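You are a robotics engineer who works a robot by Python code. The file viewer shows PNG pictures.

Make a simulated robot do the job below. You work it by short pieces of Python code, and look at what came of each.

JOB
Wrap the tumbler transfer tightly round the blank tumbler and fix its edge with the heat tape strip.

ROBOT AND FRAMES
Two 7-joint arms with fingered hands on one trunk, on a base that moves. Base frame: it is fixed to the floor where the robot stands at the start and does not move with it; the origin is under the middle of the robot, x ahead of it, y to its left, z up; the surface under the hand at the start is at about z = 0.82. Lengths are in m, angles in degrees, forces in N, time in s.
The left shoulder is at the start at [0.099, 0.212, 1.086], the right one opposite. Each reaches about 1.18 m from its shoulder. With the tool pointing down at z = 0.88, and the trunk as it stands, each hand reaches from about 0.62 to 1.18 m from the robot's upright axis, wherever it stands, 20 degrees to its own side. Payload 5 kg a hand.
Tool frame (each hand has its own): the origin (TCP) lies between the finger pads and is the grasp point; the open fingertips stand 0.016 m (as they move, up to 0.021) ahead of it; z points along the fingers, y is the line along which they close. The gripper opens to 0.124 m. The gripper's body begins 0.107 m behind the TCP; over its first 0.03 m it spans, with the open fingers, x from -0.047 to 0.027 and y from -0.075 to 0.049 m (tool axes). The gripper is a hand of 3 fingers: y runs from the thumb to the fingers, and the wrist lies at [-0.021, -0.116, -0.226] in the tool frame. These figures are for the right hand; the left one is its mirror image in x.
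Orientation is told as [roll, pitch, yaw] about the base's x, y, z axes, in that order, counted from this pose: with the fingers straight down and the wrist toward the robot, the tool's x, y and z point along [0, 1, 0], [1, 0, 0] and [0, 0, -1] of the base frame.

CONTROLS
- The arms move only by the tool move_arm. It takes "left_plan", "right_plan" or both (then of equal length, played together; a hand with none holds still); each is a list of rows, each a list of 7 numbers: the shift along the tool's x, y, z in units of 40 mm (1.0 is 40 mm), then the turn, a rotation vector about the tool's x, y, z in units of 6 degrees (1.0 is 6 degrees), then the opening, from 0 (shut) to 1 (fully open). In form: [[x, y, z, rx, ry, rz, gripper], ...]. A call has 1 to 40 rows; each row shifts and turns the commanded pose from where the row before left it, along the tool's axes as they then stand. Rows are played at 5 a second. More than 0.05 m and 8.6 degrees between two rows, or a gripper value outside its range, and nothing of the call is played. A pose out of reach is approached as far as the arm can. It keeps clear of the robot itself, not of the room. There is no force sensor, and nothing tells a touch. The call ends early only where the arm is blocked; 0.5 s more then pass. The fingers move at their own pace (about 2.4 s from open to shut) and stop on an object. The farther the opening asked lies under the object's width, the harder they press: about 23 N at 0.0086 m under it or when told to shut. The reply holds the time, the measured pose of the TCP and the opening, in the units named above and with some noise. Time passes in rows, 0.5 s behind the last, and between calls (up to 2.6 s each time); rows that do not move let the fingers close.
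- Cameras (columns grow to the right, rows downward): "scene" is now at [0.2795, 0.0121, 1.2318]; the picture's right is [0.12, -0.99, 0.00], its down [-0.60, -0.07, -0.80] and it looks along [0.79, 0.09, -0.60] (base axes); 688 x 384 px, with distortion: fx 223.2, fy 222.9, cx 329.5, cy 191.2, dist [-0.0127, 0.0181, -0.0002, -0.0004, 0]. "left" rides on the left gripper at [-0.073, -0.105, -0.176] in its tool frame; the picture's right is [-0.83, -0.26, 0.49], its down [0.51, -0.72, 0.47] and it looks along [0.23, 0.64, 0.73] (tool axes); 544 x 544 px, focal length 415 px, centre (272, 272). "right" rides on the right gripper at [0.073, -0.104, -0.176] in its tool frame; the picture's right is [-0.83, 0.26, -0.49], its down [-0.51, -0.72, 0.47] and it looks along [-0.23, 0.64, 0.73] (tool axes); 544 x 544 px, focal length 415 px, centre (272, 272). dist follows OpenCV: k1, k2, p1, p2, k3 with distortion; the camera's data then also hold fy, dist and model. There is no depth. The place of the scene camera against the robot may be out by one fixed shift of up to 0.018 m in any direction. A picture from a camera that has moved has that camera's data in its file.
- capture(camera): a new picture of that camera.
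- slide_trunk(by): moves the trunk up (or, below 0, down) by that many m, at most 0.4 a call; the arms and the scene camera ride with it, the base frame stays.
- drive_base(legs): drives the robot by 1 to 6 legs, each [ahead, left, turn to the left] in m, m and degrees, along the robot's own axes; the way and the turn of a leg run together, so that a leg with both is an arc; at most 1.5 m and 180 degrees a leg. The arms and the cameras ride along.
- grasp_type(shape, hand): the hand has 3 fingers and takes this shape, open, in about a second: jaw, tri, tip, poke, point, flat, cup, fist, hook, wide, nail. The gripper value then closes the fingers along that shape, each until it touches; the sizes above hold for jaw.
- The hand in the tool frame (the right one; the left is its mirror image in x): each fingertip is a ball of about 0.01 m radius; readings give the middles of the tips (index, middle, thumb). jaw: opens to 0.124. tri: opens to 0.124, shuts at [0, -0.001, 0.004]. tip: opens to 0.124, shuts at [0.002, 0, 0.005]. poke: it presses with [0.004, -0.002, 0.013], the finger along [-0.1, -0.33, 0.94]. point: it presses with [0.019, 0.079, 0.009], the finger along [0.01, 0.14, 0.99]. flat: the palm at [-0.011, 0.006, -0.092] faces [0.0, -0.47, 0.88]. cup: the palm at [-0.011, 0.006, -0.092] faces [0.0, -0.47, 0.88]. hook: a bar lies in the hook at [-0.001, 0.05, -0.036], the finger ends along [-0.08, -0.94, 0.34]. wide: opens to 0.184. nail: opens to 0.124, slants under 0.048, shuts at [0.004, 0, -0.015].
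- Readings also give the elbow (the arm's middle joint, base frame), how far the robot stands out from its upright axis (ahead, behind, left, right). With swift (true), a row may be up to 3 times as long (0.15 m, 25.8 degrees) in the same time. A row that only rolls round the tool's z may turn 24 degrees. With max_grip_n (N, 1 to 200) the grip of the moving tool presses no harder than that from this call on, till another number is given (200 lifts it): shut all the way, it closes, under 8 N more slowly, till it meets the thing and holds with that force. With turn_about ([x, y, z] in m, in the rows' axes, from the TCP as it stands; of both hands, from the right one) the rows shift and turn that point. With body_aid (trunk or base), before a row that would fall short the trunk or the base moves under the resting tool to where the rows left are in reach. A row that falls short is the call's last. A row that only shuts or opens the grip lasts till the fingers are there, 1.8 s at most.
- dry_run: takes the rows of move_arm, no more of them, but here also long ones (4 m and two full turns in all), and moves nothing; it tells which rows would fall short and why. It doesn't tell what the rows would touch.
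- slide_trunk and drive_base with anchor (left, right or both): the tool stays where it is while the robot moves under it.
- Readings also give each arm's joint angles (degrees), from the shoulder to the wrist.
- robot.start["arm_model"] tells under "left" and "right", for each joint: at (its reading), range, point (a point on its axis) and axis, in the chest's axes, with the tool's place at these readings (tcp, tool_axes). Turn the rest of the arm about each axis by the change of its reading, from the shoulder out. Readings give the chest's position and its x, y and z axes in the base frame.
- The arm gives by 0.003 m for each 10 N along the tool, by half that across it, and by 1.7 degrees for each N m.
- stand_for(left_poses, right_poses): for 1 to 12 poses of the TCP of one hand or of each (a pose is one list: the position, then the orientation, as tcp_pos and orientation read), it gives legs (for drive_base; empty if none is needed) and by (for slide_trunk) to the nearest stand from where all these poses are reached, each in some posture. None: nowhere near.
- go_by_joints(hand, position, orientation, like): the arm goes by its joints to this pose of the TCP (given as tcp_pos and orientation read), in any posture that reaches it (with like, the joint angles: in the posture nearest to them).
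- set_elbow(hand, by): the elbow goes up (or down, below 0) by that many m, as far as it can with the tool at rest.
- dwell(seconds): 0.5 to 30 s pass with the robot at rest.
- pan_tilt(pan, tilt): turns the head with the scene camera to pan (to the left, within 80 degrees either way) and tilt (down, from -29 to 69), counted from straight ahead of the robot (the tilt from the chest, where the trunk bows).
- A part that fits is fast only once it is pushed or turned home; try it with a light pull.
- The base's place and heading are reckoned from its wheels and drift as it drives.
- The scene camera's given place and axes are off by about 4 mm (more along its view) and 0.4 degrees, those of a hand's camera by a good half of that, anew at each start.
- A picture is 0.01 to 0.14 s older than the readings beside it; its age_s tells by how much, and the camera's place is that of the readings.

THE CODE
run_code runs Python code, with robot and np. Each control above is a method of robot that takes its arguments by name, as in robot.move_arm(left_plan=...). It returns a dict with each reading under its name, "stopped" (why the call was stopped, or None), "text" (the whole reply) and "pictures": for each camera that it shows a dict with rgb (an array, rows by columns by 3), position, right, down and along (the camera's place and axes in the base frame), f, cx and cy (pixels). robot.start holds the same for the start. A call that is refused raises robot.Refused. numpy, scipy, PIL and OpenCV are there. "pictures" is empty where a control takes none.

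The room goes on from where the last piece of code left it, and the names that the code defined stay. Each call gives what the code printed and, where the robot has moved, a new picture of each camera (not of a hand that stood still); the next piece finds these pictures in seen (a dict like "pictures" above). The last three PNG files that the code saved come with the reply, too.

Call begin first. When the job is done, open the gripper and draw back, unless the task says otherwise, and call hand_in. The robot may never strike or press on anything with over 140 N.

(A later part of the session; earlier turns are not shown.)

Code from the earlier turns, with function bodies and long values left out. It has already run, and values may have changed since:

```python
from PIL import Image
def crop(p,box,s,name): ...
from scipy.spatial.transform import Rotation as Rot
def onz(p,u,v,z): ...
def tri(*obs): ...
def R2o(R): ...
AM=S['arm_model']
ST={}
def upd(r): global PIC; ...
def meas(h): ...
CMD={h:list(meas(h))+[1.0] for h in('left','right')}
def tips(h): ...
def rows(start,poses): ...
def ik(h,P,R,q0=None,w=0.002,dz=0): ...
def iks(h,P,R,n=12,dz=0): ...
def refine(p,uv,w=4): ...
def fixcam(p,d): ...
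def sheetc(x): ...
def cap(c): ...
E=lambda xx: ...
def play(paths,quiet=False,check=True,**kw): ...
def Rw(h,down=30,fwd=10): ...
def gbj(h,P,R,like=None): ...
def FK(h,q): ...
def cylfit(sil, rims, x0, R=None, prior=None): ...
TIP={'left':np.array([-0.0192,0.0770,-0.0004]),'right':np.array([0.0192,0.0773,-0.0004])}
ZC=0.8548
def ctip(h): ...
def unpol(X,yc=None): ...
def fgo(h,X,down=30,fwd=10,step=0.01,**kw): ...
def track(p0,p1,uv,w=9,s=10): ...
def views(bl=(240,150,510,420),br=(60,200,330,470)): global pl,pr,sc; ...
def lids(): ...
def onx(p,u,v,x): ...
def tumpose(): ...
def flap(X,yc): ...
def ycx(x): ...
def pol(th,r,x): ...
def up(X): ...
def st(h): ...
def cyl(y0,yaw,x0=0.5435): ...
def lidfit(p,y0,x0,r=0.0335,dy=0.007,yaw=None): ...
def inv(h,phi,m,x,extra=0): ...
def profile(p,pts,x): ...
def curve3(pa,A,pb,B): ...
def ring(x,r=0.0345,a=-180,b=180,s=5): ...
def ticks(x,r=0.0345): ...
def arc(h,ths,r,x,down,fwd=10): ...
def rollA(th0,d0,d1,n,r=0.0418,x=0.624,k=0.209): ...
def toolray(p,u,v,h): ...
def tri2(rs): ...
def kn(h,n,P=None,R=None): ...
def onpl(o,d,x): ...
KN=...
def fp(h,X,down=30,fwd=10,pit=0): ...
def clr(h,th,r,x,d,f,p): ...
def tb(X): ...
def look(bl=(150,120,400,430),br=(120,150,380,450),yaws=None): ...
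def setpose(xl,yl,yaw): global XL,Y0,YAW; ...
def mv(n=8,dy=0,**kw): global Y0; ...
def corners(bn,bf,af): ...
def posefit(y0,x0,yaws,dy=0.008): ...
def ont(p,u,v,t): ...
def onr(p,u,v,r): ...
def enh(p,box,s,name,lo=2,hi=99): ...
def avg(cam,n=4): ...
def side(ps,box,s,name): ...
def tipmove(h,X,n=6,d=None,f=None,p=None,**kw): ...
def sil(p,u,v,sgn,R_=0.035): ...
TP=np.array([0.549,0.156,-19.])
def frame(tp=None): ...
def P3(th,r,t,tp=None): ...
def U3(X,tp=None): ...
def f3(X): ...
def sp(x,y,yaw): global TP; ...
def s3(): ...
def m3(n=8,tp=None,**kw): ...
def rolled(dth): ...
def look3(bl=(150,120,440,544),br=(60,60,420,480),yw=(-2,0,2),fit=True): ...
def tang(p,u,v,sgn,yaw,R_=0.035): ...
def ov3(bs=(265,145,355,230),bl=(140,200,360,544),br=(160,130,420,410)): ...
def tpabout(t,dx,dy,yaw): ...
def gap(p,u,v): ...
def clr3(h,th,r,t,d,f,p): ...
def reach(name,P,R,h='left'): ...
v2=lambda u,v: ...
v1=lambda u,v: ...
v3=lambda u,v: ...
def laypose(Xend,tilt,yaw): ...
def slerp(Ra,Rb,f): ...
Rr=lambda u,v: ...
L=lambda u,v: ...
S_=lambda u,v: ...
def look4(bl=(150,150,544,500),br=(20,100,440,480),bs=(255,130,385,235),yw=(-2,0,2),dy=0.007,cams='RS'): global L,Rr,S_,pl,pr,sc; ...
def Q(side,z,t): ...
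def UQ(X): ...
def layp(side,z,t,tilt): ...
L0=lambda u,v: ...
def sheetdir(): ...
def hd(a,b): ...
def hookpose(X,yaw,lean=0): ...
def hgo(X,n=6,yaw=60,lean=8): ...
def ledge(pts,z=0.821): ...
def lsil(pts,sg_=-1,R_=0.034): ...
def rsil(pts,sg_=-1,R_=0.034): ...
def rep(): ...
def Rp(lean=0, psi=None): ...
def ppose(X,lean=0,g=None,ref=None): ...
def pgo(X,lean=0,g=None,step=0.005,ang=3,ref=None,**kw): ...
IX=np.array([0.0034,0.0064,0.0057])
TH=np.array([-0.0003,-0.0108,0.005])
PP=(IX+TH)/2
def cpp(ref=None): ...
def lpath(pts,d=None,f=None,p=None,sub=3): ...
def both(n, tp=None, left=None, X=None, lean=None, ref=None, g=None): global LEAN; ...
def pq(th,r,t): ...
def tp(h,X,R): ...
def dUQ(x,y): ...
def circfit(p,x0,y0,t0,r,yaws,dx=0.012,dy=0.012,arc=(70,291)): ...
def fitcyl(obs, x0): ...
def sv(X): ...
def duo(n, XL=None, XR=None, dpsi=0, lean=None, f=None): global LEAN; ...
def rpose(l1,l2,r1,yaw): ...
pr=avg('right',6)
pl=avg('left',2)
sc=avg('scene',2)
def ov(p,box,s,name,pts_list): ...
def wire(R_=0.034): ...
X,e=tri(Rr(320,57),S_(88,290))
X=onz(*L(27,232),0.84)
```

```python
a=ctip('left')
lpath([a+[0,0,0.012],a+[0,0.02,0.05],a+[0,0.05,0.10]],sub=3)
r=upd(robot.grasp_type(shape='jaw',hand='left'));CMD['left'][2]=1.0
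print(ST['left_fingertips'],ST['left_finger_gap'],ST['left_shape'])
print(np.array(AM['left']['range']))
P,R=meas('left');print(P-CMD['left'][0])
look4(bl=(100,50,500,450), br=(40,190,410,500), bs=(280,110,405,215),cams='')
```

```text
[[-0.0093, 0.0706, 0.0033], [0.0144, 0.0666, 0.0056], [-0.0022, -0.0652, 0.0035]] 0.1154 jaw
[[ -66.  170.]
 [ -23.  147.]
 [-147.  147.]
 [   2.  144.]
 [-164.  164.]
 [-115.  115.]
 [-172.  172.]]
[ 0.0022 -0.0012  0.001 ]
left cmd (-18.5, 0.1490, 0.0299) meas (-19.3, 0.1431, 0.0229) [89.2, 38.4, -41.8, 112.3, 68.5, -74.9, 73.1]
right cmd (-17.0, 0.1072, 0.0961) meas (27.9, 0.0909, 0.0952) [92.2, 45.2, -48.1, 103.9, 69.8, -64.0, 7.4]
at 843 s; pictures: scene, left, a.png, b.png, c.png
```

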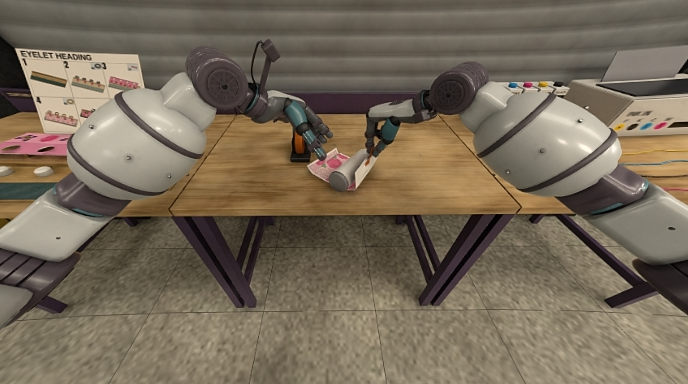

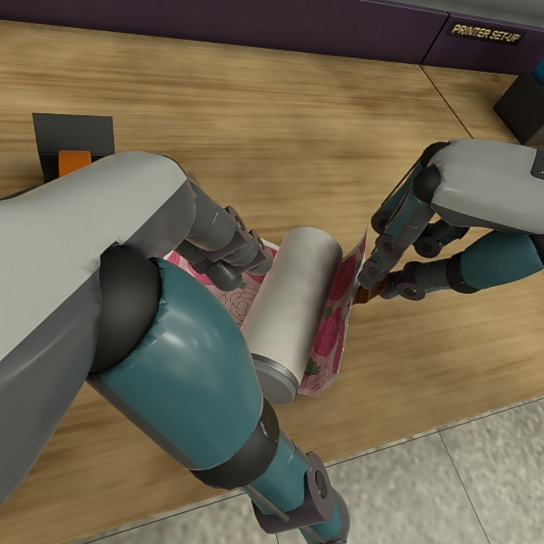

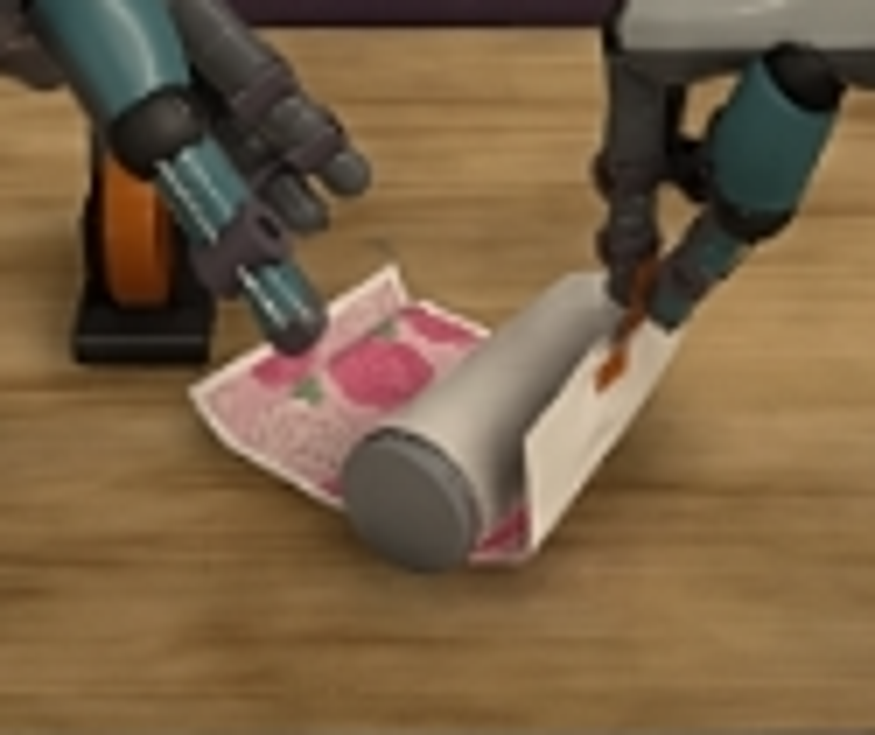

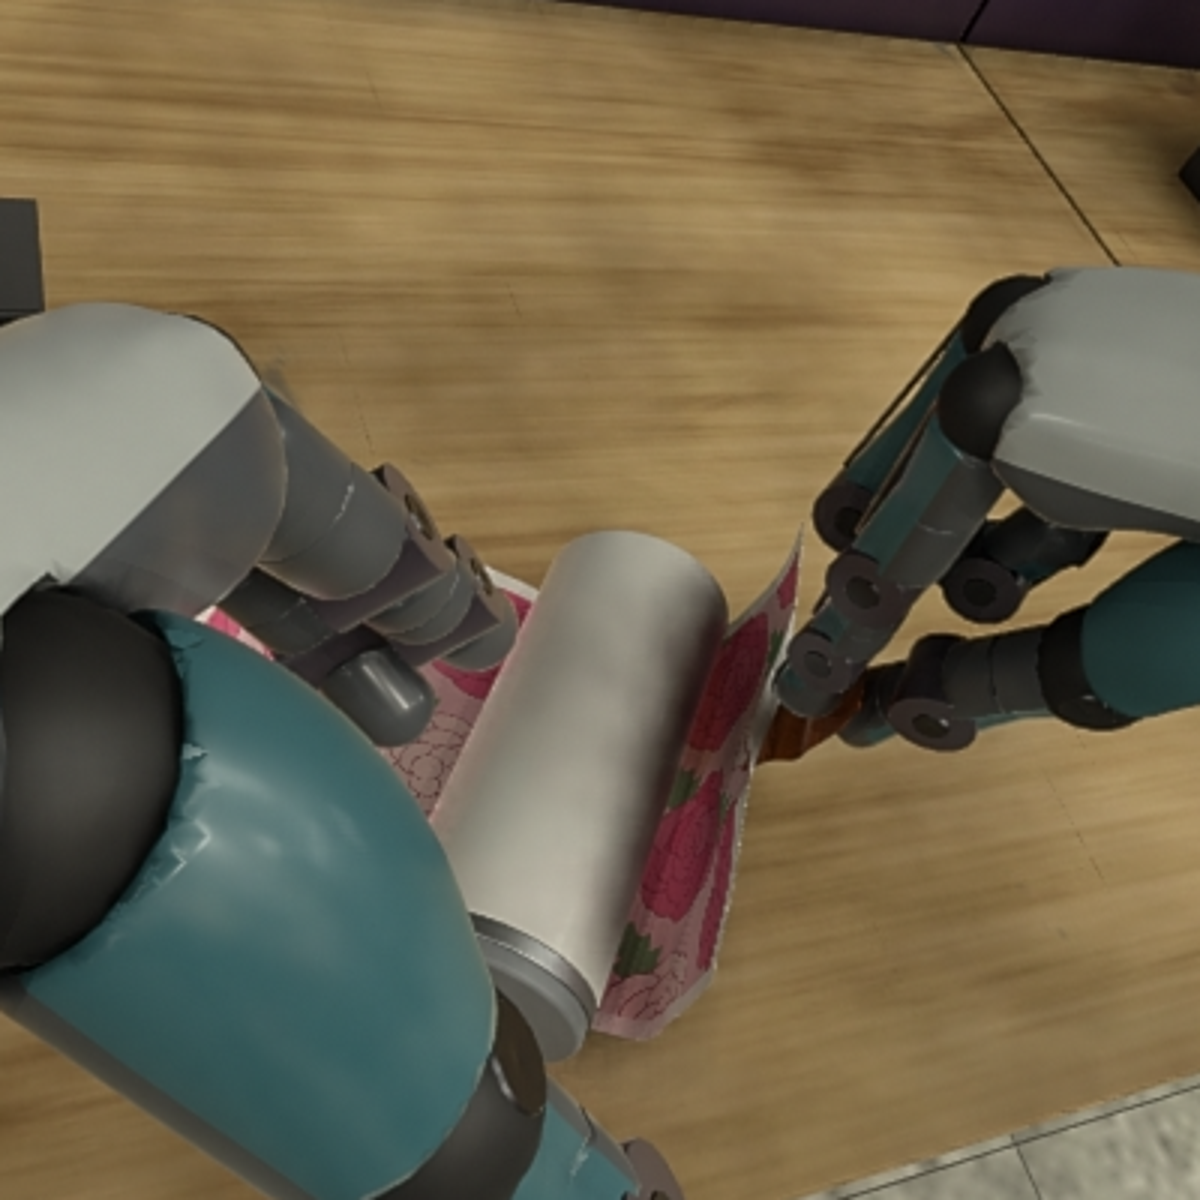

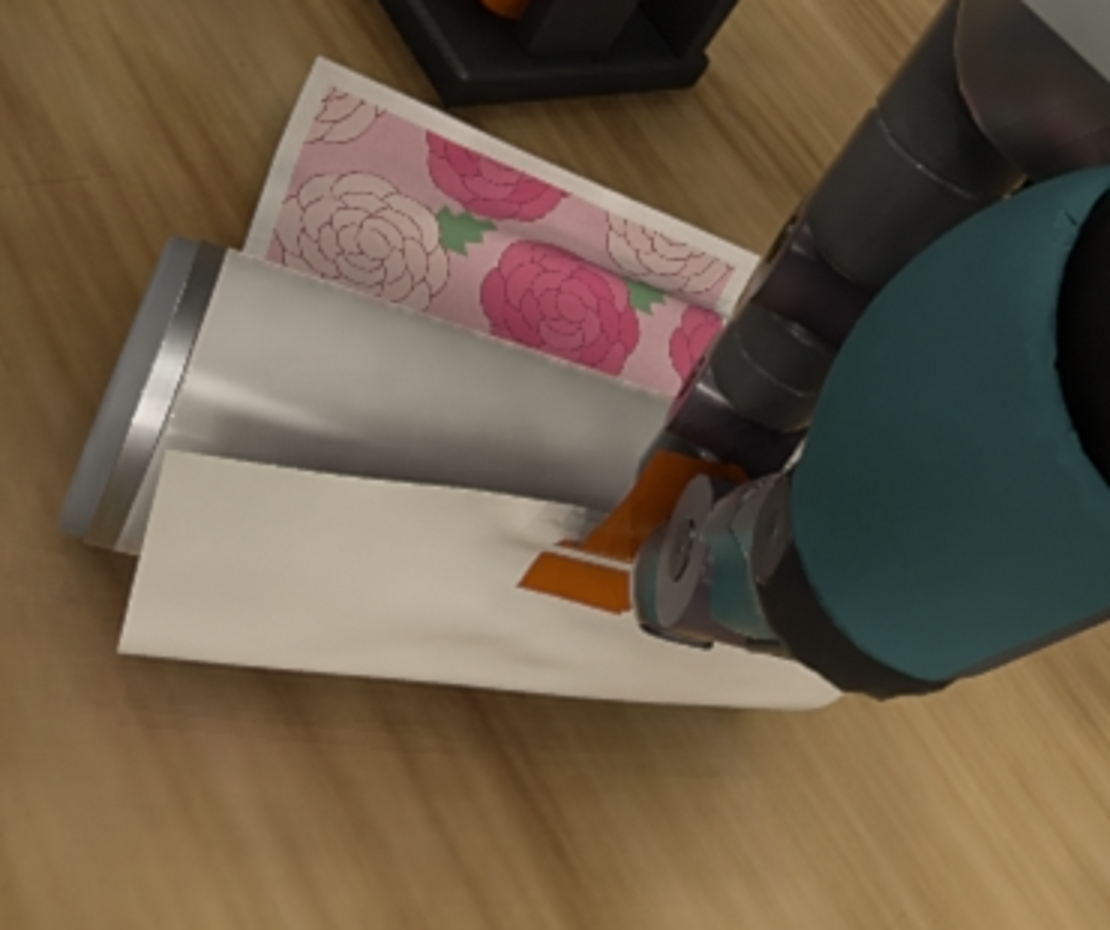

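```python
r=upd(robot.grasp_type(shape='flat',hand='left'));CMD['left'][2]=1.0
print(ST['left_fingertips'])
upd(robot.dwell(seconds=1.0));print(ST['left_fingertips'],ST['left_finger_gap'])
P,R=meas('left');print(P-CMD['left'][0],tips('left').round(4))
look4(bl=(60,20,500,460), br=(0,60,410,470), bs=(270,100,405,215),cams='')
```

```text
[[-0.0158, 0.1153, -0.0252], [0.016, 0.1249, -0.0191], [-0.0583, 0.0656, -0.0557]]
[[-0.0161, 0.1183, -0.0299], [0.0154, 0.1307, -0.024], [-0.0531, 0.0683, -0.058]] 0.0
[ 0.0023 -0.0012  0.001 ] [[0.7564 0.0982 1.0084]
 [0.7645 0.1163 0.9803]
 [0.7163 0.0936 1.0634]]
left cmd (-18.5, 0.1490, 0.0299) meas (-30.7, 0.1786, 0.0569) [89.2, 38.4, -41.8, 112.3, 68.5, -74.9, 73.1]
right cmd (-17.0, 0.1072, 0.0961) meas (27.9, 0.0908, 0.0952) [92.2, 45.2, -48.1, 103.9, 69.8, -64.0, 7.4]
at 847 s; pictures: scene, left, a.png, b.png, c.png
```

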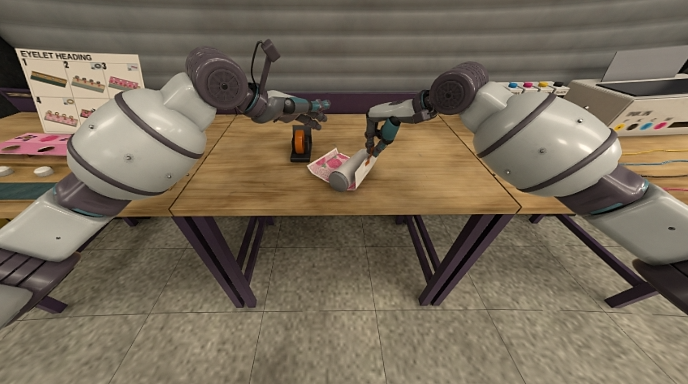

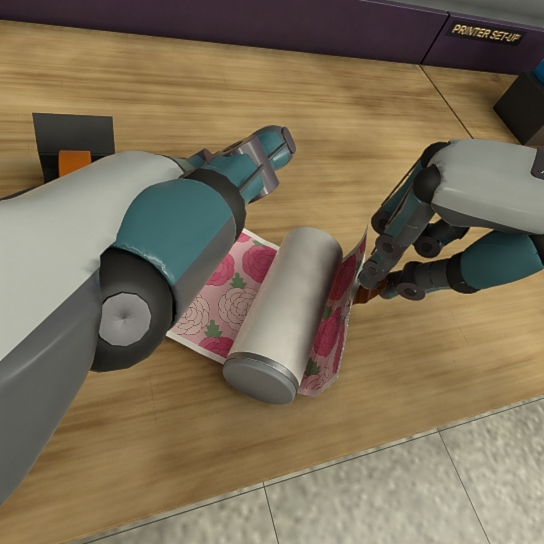

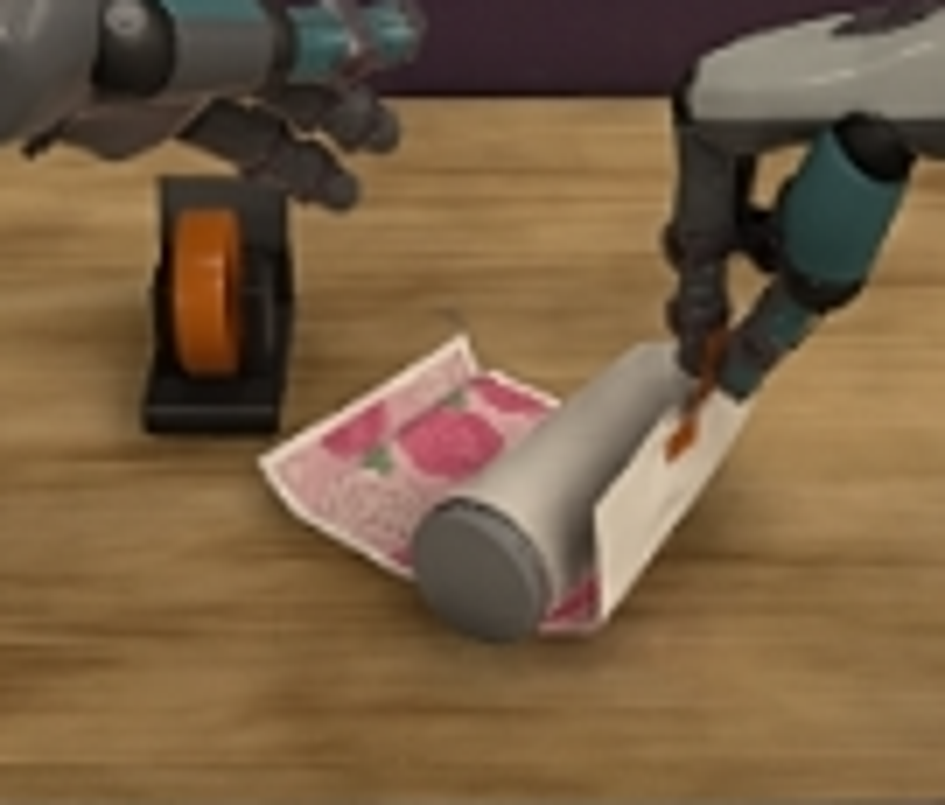

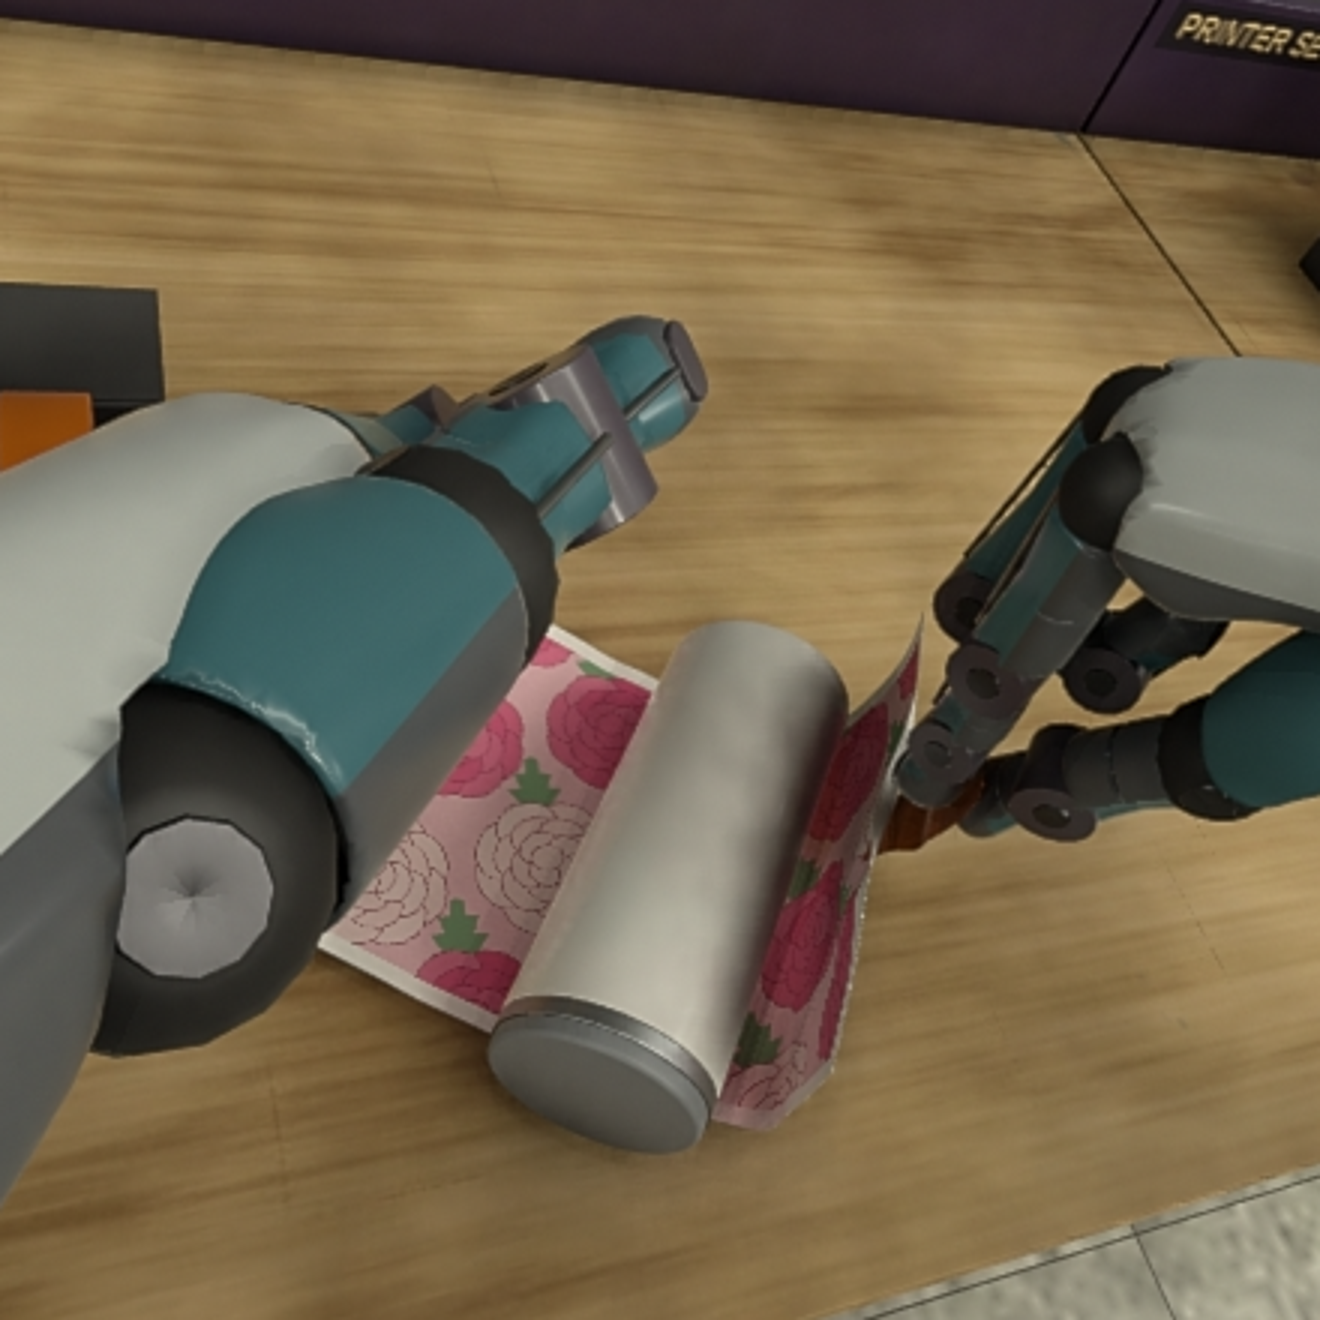

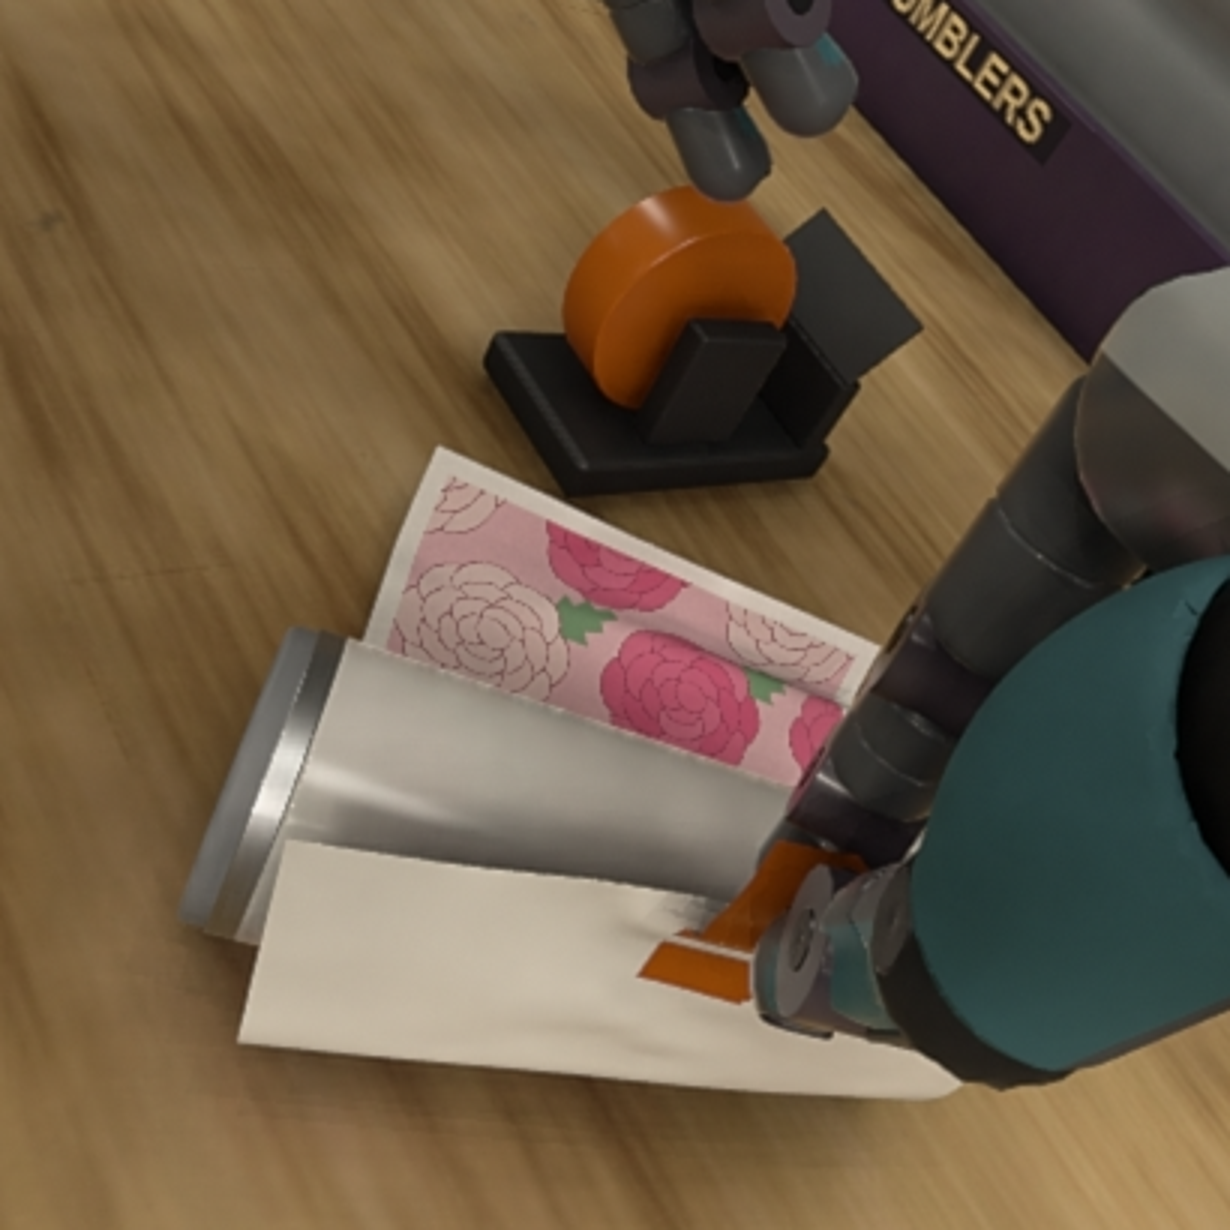

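```python
print(lsil([(512,985),(680,648)]),lsil([(724,1090),(846,720)],1))
print(rsil([(350,642),(785,788)]),rsil([(222,937),(250,944)],1))
print('R',circfit(pr,TP[0],TP[1],0,0.032,[-37],dx=0.006,dy=0.006,arc=(-90,130)))
print('L',circfit(pl,TP[0],TP[1],0,0.032,[-37],dx=0.008,dy=0.008,arc=(60,300)))
print('S',circfit(sc,TP[0],TP[1],0,0.032,[-37],dx=0.008,dy=0.008,arc=(60,300)))
FT={'I':np.array([-0.0161,0.1183,-0.0299]),'M':np.array([0.0154,0.1307,-0.024]),'T':np.array([-0.0531,0.0683,-0.058])}
DD=np.linalg.norm(FT['M']-FT['I'])
def Rfl(al,be,ga=0,tpp=None):
    c,a,s=frame(tpp);al,be,ga=np.radians([al,be,ga]);z=np.array([0,0,1.])
    d=np.cos(ga)*(a*np.cos(al)-s*np.sin(al))+np.sin(ga)*z;h=s*np.cos(al)+a*np.sin(al);dn=np.cross(d,h)
    if dn[2]>0:dn=-dn
    f=np.cos(be)*h+np.sin(be)*dn
    d0=(FT['M']-FT['I'])/DD;f0=np.array([0,0.9,0.436]);f0=f0-d0*(f0@d0);f0/=np.linalg.norm(f0)
    return np.stack([d,f,np.cross(d,f)],1)@np.stack([d0,f0,np.cross(d0,f0)],1).T
from scipy.optimize import brentq
def flp(ref,th,r,t,al,be,r2,tpp=None):
    X=P3(th,r,t,tpp);o='M' if ref=='I' else 'I'
    g=brentq(lambda ga:U3(X+Rfl(al,be,ga,tpp)@(FT[o]-FT[ref]),tpp)[1]-r2,-60,60)
    R=Rfl(al,be,g,tpp);return [X-R@FT[ref],R,1.0]
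def flw(ref,X,al,be,ga=0):
    R=Rfl(al,be,ga);return [np.array(X)-R@FT[ref],R,1.0]
def rep(w):
    P,R=w[:2];q=ik('left',P,R)
    print(' '.join(k+f3(P+R@FT[k]) for k in 'IMT'),'f',(np.stack([frame()[2],frame()[1],[0,0,1]])@R@[0,0.9,0.436]).round(2),'wr',UQ(P+R@[0.021,-0.116,-0.226]),'cam',UQ(P+R@[-0.073,-0.105,-0.176]),q[:3])
for al,be in ((0,45),(-30,50),(-45,50),(-45,60),(-60,60),(45,50),(60,50)):
    print(al,be,end=' ');rep(flp('M',15,0.0437,0.095,al,be,0.0437))
rep(flw('M',Q(-0.155,0.832,0.06),0,40))
```

```text
(-38.3, '(side -0.0051 z 0.8548 t 0.0235)', '(side -0.0016 z 0.8548 t 0.1732)') (-37.1, '(side -0.0036 z 0.8548 t 0.0186)', '(side -0.0033 z 0.8548 t 0.1694)')
(-38.0, '(side -0.0000 z 0.8548 t 0.0140)', '(side 0.0019 z 0.8548 t 0.1226)') (-38.5, '(side -0.0014 z 0.8548 t 0.0102)', '(side -0.0013 z 0.8548 t 0.0158)')
R (np.float64(0.048), np.float64(0.659), np.float64(0.0601), -37)
L (np.float64(0.134), np.float64(0.6606), np.float64(0.0623), -37)
S (np.float64(0.062), np.float64(0.6594), np.float64(0.0611), -37)
0 45 I(15.0, 0.0437, 0.0606) M(15.0, 0.0437, 0.0950) T(-10.2, 0.0726, 0.0039) f [ 0.65  0.4  -0.65] wr (side -0.1389 z 1.1521 t -0.0236) cam (side -0.1199 z 1.0768 t -0.0972) (array([104.,  25., -57.,  82.,  78., -86., -63.]), np.float64(0.0), np.float64(0.0))
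-30 50 I(-7.7, 0.0437, 0.0653) M(15.0, 0.0437, 0.0950) T(-34.5, 0.0925, 0.0277) f [ 0.7   0.03 -0.71] wr (side -0.1540 z 1.1679 t 0.0634) cam (side -0.1814 z 1.0935 t -0.0086) (array([ 109.,   14.,  -57.,   62.,   80.,  -95., -100.]), np.float64(0.0), np.float64(0.0))
-45 50 I(-17.3, 0.0437, 0.0707) M(15.0, 0.0437, 0.0950) T(-43.6, 0.0996, 0.0454) f [ 0.71 -0.13 -0.7 ] wr (side -0.1652 z 1.1626 t 0.0986) cam (side -0.2078 z 1.0848 t 0.0386) (array([ 110.,    9.,  -54.,   51.,   81.,  -98., -120.]), np.float64(0.0), np.float64(0.0))
-45 60 I(-17.3, 0.0437, 0.0707) M(15.0, 0.0437, 0.0950) T(-40.6, 0.0993, 0.0413) f [ 0.61 -0.03 -0.79] wr (side -0.1312 z 1.1806 t 0.0642) cam (side -0.1834 z 1.1019 t 0.0138) (array([ 110.,   14.,  -59.,   64.,   79.,  -92., -115.]), np.float64(0.0), np.float64(0.0))
-60 60 I(-24.9, 0.0437, 0.0779) M(15.0, 0.0437, 0.0950) T(-48.0, 0.1043, 0.0619) f [ 0.63 -0.17 -0.76] wr (side -0.1490 z 1.1727 t 0.0937) cam (side -0.2082 z 1.0897 t 0.0609) (array([ 141.,  -21.,  145.,   42., -111.,  -89.,  170.]), np.float64(22.0), np.float64(9.2))
45 50 I(50.0, 0.0437, 0.0728) M(15.0, 0.0437, 0.0950) T(62.5, 0.0721, 0.0120) f [-0.04  0.88 -0.48] wr (side 0.0753 z 1.0920 t -0.1491) cam (side 0.1092 z 0.9918 t -0.1656) (array([110.,  32., -82., 116.,  36., -85.,  12.]), np.float64(0.0), np.float64(0.0))
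60 50 I(56.7, 0.0437, 0.0804) M(15.0, 0.0437, 0.0950) T(76.1, 0.0843, 0.0295) f [-0.32  0.87 -0.38] wr (side 0.1575 z 1.0606 t -0.1364) cam (side 0.1824 z 0.9565 t -0.1367) (array([ 114.,   24.,  -91.,  116.,   28., -100.,   31.]), np.float64(0.0), np.float64(0.0))
I(-98.4, 0.1567, 0.0256) M(-98.4, 0.1567, 0.0600) T(-88.7, 0.1816, -0.0311) f [ 0.7   0.4  -0.59] wr (side -0.3268 z 1.0731 t -0.0586) cam (side -0.3014 z 0.9996 t -0.1322) (array([ 99.,  28., -49.,  64.,  81., -87., -85.]), np.float64(0.0), np.float64(0.0))
at 847 s; pictures: none, as the robot has not moved
```

```python
sp(0.6582,0.0591,-37.7)
def lseg(w,n,ref='M',start=None):
    P0,R0_=(CMD['left'] if start is None else start)[:2];x0=P0+R0_@FT[ref];x1=w[0]+w[1]@FT[ref];rv=Rot.from_matrix(w[1]@R0_.T).as_rotvec();out=[]
    for s in np.linspace(0,1,n+1)[1:]:
        R_=Rot.from_rotvec(rv*s).as_matrix()@R0_;out.append([x0+(x1-x0)*s-R_@FT[ref],R_,1.0])
    return out
def lrep():
    P,R=CMD['left'][:2];tm=tips('left');ft=np.array(ST['left_fingertips'])
    for i,k in enumerate('IM'): print(k,'cmd',f3(P+R@FT[k]),'meas',f3(tm[i]),'flex mm',((ft[i]-FT[k])*1000).round(1))
w=flw('M',Q(-0.04,0.96,0.095),0,45)
print(np.degrees(Rot.from_matrix(w[1]@CMD['left'][1].T).magnitude()))
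ps=lseg(w,24)
for p in ps[3::4]: rep(p)
print(robot.dry_run(left_plan=rows(CMD['left'],ps))['text'])
```

```text
126.93534858814738
I(-27.0, 0.1613, 0.0517) M(-39.2, 0.1543, 0.0551) T(-13.6, 0.1977, 0.0117) f [-0.01  0.9  -0.43] wr (side -0.1456 z 1.1556 t -0.2029) cam (side -0.0483 z 1.1687 t -0.1602) (array([ 89.,  40., -42., 109.,  76., -74.,  47.]), np.float64(0.0), np.float64(0.0))
I(-23.8, 0.1480, 0.0508) M(-36.4, 0.1450, 0.0631) T(-12.1, 0.1806, 0.0010) f [ 0.18  0.9  -0.4 ] wr (side -0.1756 z 1.1538 t -0.1828) cam (side -0.0693 z 1.1478 t -0.1718) (array([ 90.,  39., -42., 103.,  81., -77.,  21.]), np.float64(0.0), np.float64(0.0))
I(-21.7, 0.1362, 0.0501) M(-33.2, 0.1360, 0.0710) T(-13.0, 0.1659, -0.0070) f [ 0.37  0.83 -0.41] wr (side -0.1989 z 1.1607 t -0.1511) cam (side -0.0975 z 1.1334 t -0.1715) (array([ 93.,  36., -43.,  96.,  83., -82.,  -3.]), np.float64(0.0), np.float64(0.0))
I(-20.6, 0.1262, 0.0510) M(-29.6, 0.1276, 0.0790) T(-16.2, 0.1549, -0.0100) f [ 0.52  0.72 -0.46] wr (side -0.2109 z 1.1748 t -0.1110) cam (side -0.1275 z 1.1272 t -0.1582) (array([ 98.,  33., -46.,  88.,  84., -87., -26.]), np.float64(0.0), np.float64(0.0))
I(-20.5, 0.1183, 0.0543) M(-25.5, 0.1197, 0.0870) T(-20.8, 0.1491, -0.0066) f [ 0.62  0.57 -0.54] wr (side -0.2084 z 1.1939 t -0.0669) cam (side -0.1538 z 1.1295 t -0.1326) (array([103.,  29., -49.,  81.,  82., -90., -48.]), np.float64(0.0), np.float64(0.0))
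I(-20.8, 0.1125, 0.0606) M(-20.8, 0.1125, 0.0950) T(-25.5, 0.1489, 0.0039) f [ 0.65  0.4  -0.65] wr (side -0.1902 z 1.2151 t -0.0236) cam (side -0.1712 z 1.1398 t -0.0972) (array([108.,  24., -53.,  75.,  80., -92., -68.]), np.float64(0.0), np.float64(0.0))
every row is in reach
left fingertips at the last pose, as now bent (base frame): [[0.734, 0.14, 0.961], [0.753, 0.112, 0.961], [0.721, 0.201, 0.99]]
at 847 s; pictures: scene
```

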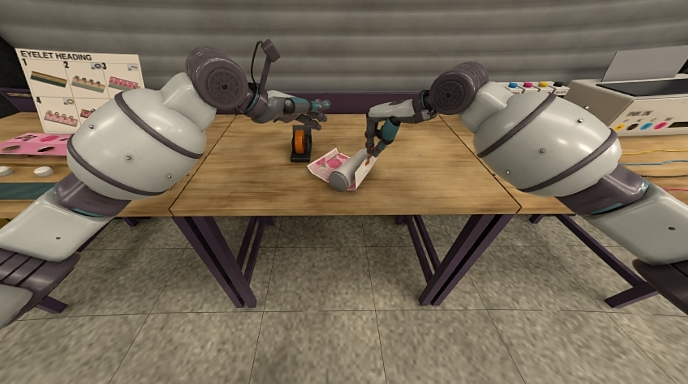

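```python
play({'left':ps},quiet=True)
w=flp('M',0,0.050,0.095,0,45,0.050)
play({'left':lseg(flw('M',Q(-0.01,0.92,0.095),0,45),5)},quiet=True)
play({'left':lseg(w,3)},quiet=True)
upd(robot.dwell(seconds=0.5));lrep();print(ST['left_joint angles'])
def look5(bl=(60,20,544,504),br=(20,150,410,500),bs=(290,115,405,215),sl=2):
    global pl,pr,sc,L,Rr,S_
    pl=avg('left',2);pr=avg('right',2);sc=avg('scene',2)
    crop(sc,bs,7,'a.png');crop(pl,bl,sl,'b.png');crop(pr,br,3,'c.png')
    L=lambda u,v:(pl,bl[0]+u/sl,bl[1]+v/sl);Rr=lambda u,v:(pr,br[0]+u/3,br[1]+v/3);S_=lambda u,v:(sc,bs[0]+u/7,bs[1]+v/7)
look5()
```

```text
I cmd (-0.0, 0.0500, 0.0606) meas (-0.3, 0.0496, 0.0624) flex mm [0. 0. 0.]
M cmd (0.0, 0.0500, 0.0950) meas (-0.4, 0.0495, 0.0968) flex mm [0. 0. 0.]
[105.6, 25.1, -58.4, 80.2, 79.0, -86.3, -64.3]
at 856 s; pictures: scene, left, a.png, b.png, c.png
```

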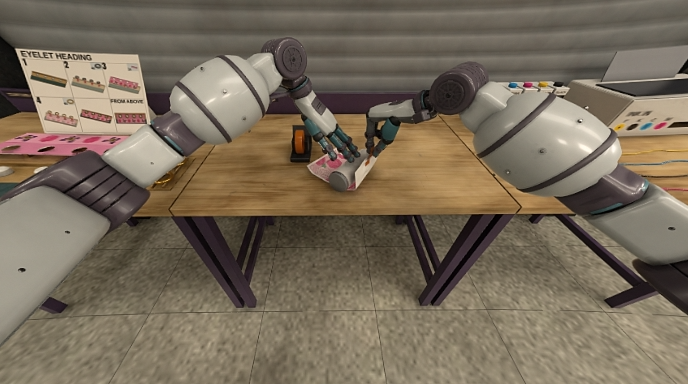

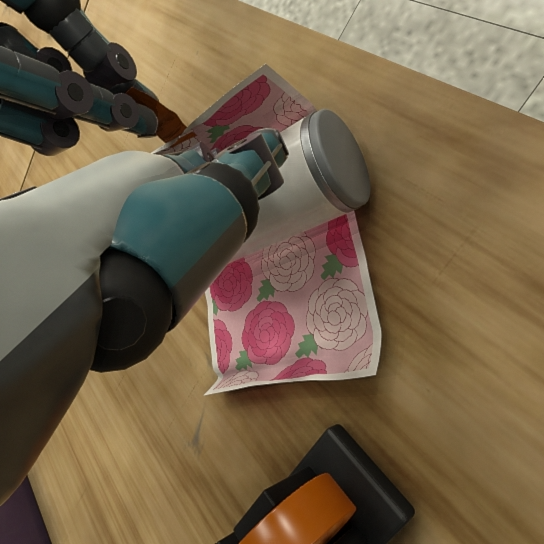

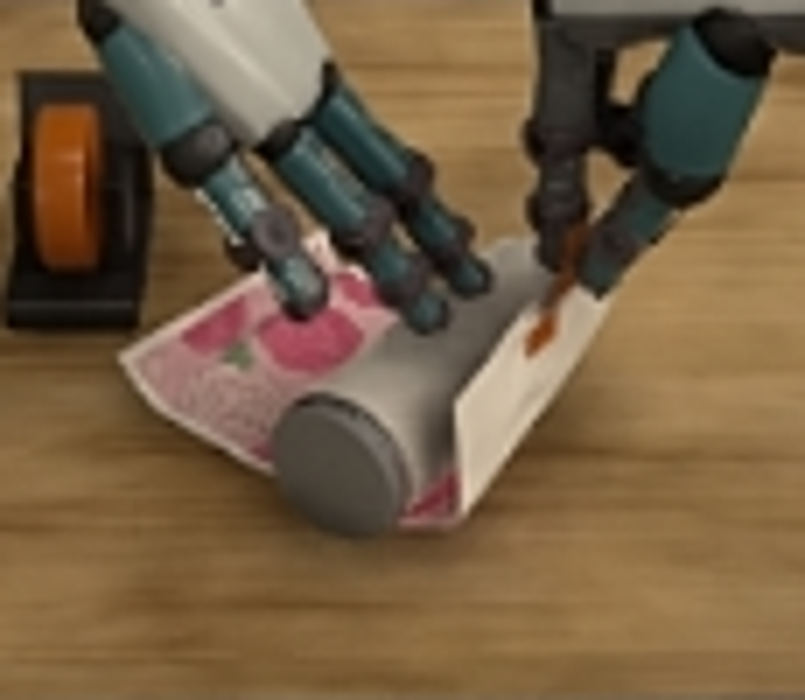

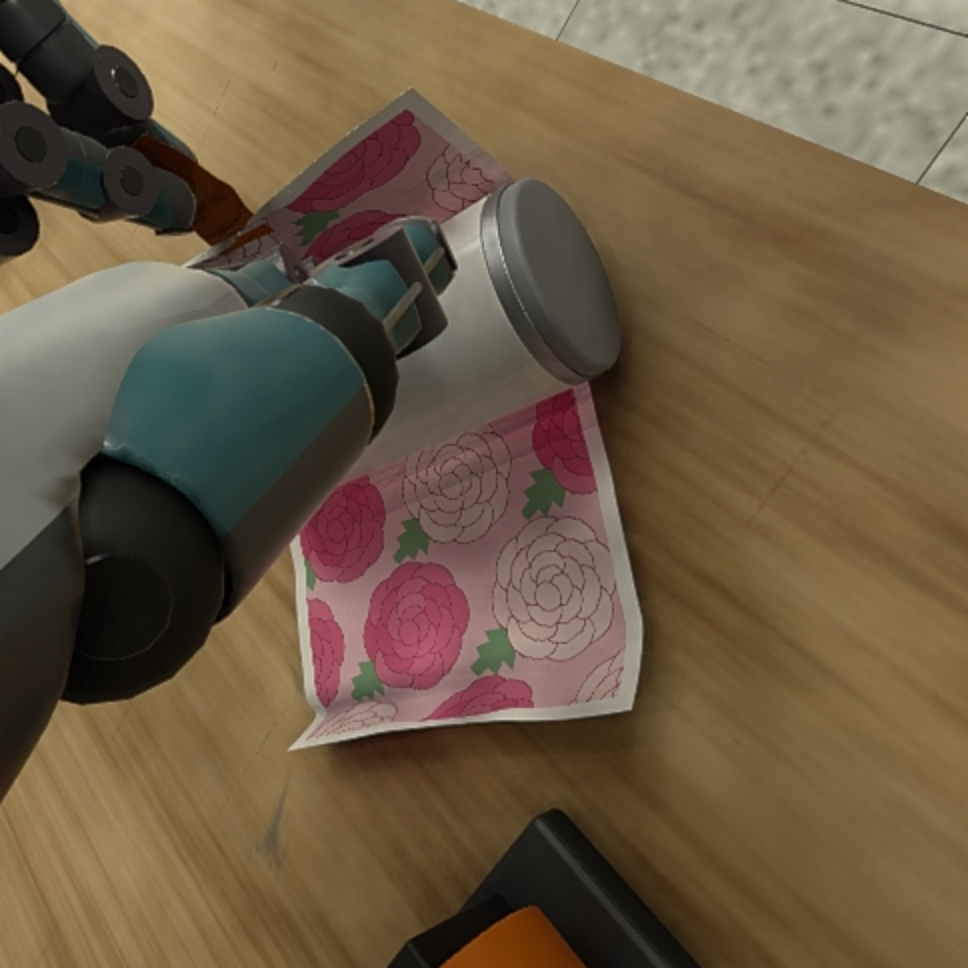

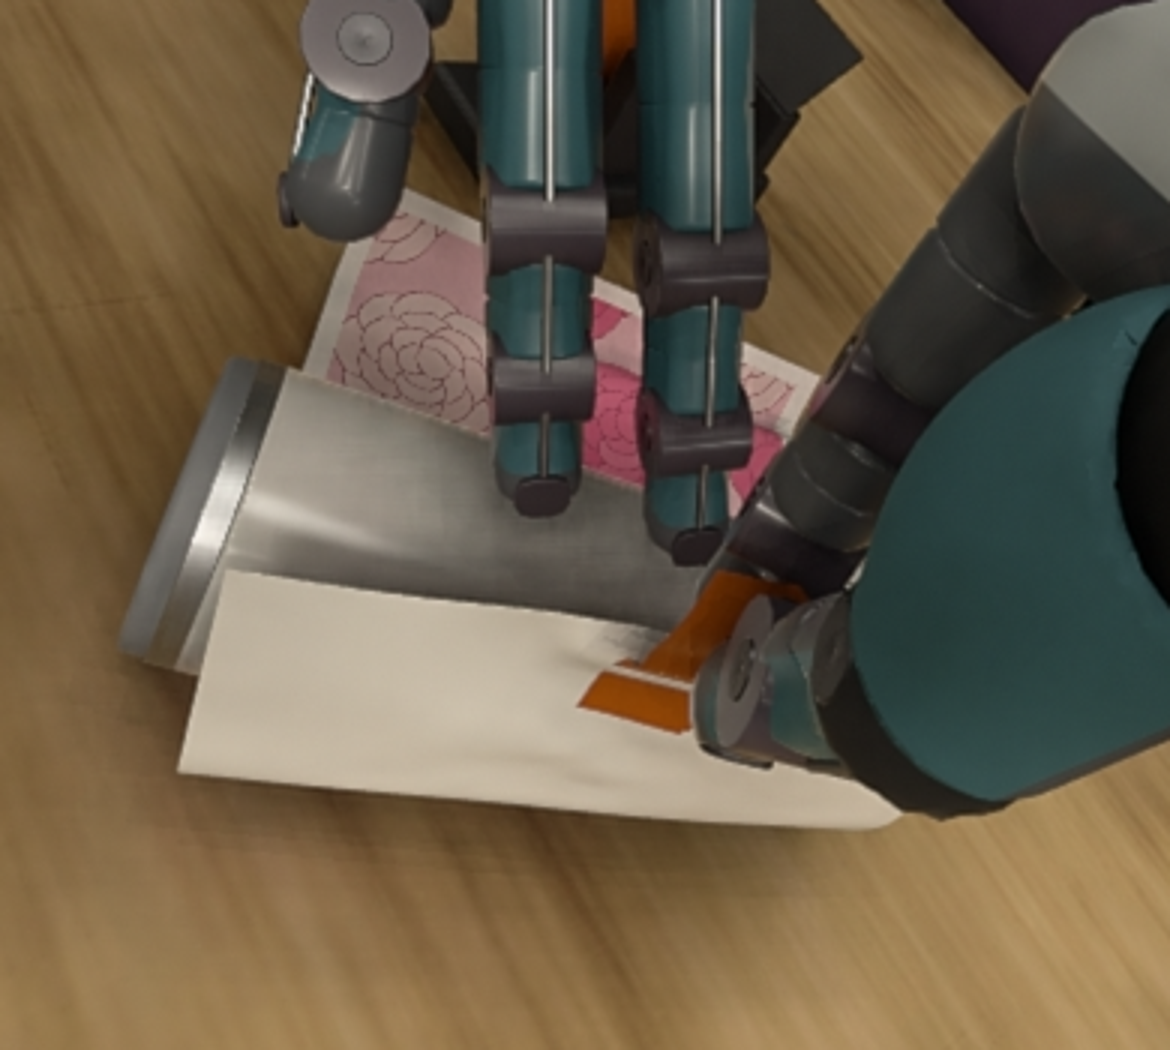

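```python
for nm,o in (('B near corner',(L(412,88),Rr(226,571))),('A near corner',(L(633,710),Rr(403,187))),('tape root near-low',(L(228,262),Rr(578,706)))):
    X,e=tri(*o);print(nm,UQ(X),e)
X,e=tri(L(288,750),S_(325,228));print('A far corner',UQ(X),e)
for uv in ((590,385),(612,470),(642,600),(290,540),(303,650)): print(uv,UQ(onz(*L(*uv),0.822)))
for r_ in (0.046,0.044,0.043,0.042,0.041,0.040):
    play({'left':lseg(flp('M',0,r_,0.095,0,45,r_),2)},quiet=True);lrep()
```

```text
B near corner (side 0.0492 z 0.9093 t 0.0118) [0.0004, 0.0004]
A near corner (side -0.1404 z 0.8427 t 0.0234) [0.003, 0.003]
tape root near-low (side 0.0423 z 0.9006 t 0.0911) [0.0141, 0.0141]
A far corner (side -0.1340 z 0.8409 t 0.1803) [0.0001, 0.0001]
(590, 385) (side -0.0266 z 0.8220 t 0.0169)
(612, 470) (side -0.0591 z 0.8220 t 0.0165)
(642, 600) (side -0.1055 z 0.8220 t 0.0172)
(290, 540) (side -0.0408 z 0.8220 t 0.1796)
(303, 650) (side -0.0922 z 0.8220 t 0.1818)
I cmd (0.0, 0.0460, 0.0606) meas (-1.0, 0.0449, 0.0623) flex mm [0. 0. 0.]
M cmd (0.0, 0.0460, 0.0950) meas (-1.2, 0.0449, 0.0967) flex mm [0. 0. 0.]
I cmd (0.0, 0.0440, 0.0606) meas (-1.7, 0.0443, 0.0632) flex mm [0. 0. 0.]
M cmd (0.0, 0.0440, 0.0950) meas (-1.8, 0.0443, 0.0976) flex mm [0. 0. 0.]
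I cmd (0.0, 0.0430, 0.0606) meas (-0.5, 0.0439, 0.0628) flex mm [0. 0. 0.]
M cmd (0.0, 0.0430, 0.0950) meas (-0.6, 0.0438, 0.0971) flex mm [0. 0. 0.]
I cmd (0.0, 0.0420, 0.0606) meas (-1.0, 0.0429, 0.0638) flex mm [0. 0. 0.]
M cmd (0.0, 0.0420, 0.0950) meas (-1.1, 0.0429, 0.0982) flex mm [0. 0. 0.]
I cmd (0.0, 0.0410, 0.0606) meas (-2.3, 0.0414, 0.0647) flex mm [0. 0. 0.]
M cmd (0.0, 0.0410, 0.0950) meas (-2.4, 0.0415, 0.0991) flex mm [0. 0. 0.]
I cmd (0.0, 0.0400, 0.0606) meas (-0.8, 0.0427, 0.0635) flex mm [ 0.3  0.9 -1.4]
M cmd (0.0, 0.0400, 0.0950) meas (-2.0, 0.0425, 0.0968) flex mm [-0.5  0.  -1.1]
at 860 s; pictures: scene, left
```

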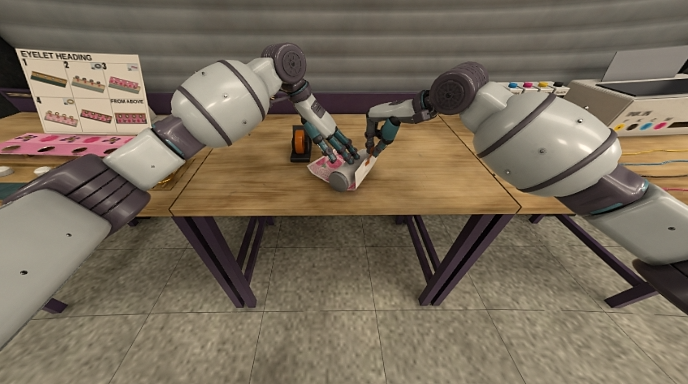

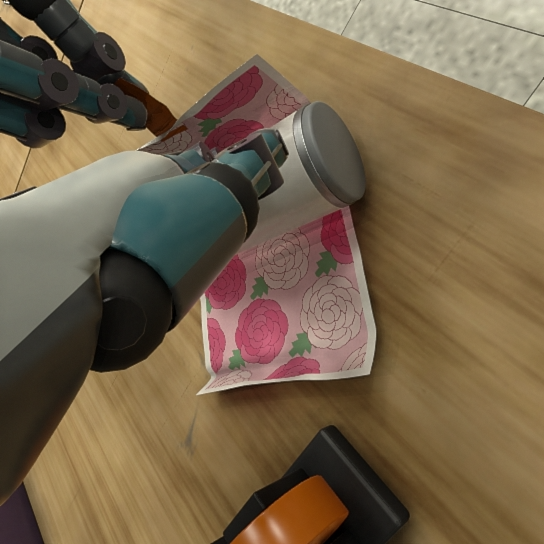

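```python
play({'left':lseg(flp('M',0,0.038,0.095,0,45,0.038),2)},quiet=True);lrep()
print('dispenser corner',onz(*L(555,812),0.835).round(3),onz(*L(400,965),0.835).round(3))
play({'left':lseg(flw('M',Q(-0.003,0.915,0.095),0,45),3)},quiet=True);lrep()
both(6,X=(0.068,ZC+0.074,0.094),lean=-15)
w1=flw('M',Q(-0.158,0.905,0.058),0,42);w2=flw('M',Q(-0.158,0.845,0.058),0,42)
print((w2[0]+w2[1]@FT['M']).round(3))
a=lseg(w1,9);play({'left':a+lseg(w2,5,start=a[-1])},quiet=True);lrep()
look5(bl=(60,0,544,484),br=(20,60,410,450),bs=(280,105,405,215))
```

```text
I cmd (0.0, 0.0380, 0.0606) meas (1.9, 0.0429, 0.0636) flex mm [-0.4  1.6 -1.5]
M cmd (0.0, 0.0380, 0.0950) meas (-0.9, 0.0422, 0.0975) flex mm [-0.5 -0.1 -0.1]
dispenser corner [0.809 0.156 0.835] [0.904 0.146 0.835]
I cmd (-2.9, 0.0603, 0.0606) meas (-2.5, 0.0622, 0.0640) flex mm [ 0.   0.9 -0.4]
M cmd (-2.9, 0.0603, 0.0950) meas (-3.6, 0.0606, 0.0977) flex mm [-0.7  0.2  1.4]
[0.801 0.149 0.845]
I cmd (-93.5, 0.1583, 0.0236) meas (-92.9, 0.1586, 0.0255) flex mm [ 0.   0.9 -0.4]
M cmd (-93.5, 0.1583, 0.0580) meas (-93.0, 0.1588, 0.0593) flex mm [-0.5  0.5 -0.1]
at 867 s; pictures: scene, right, left, a.png, b.png, c.png
```

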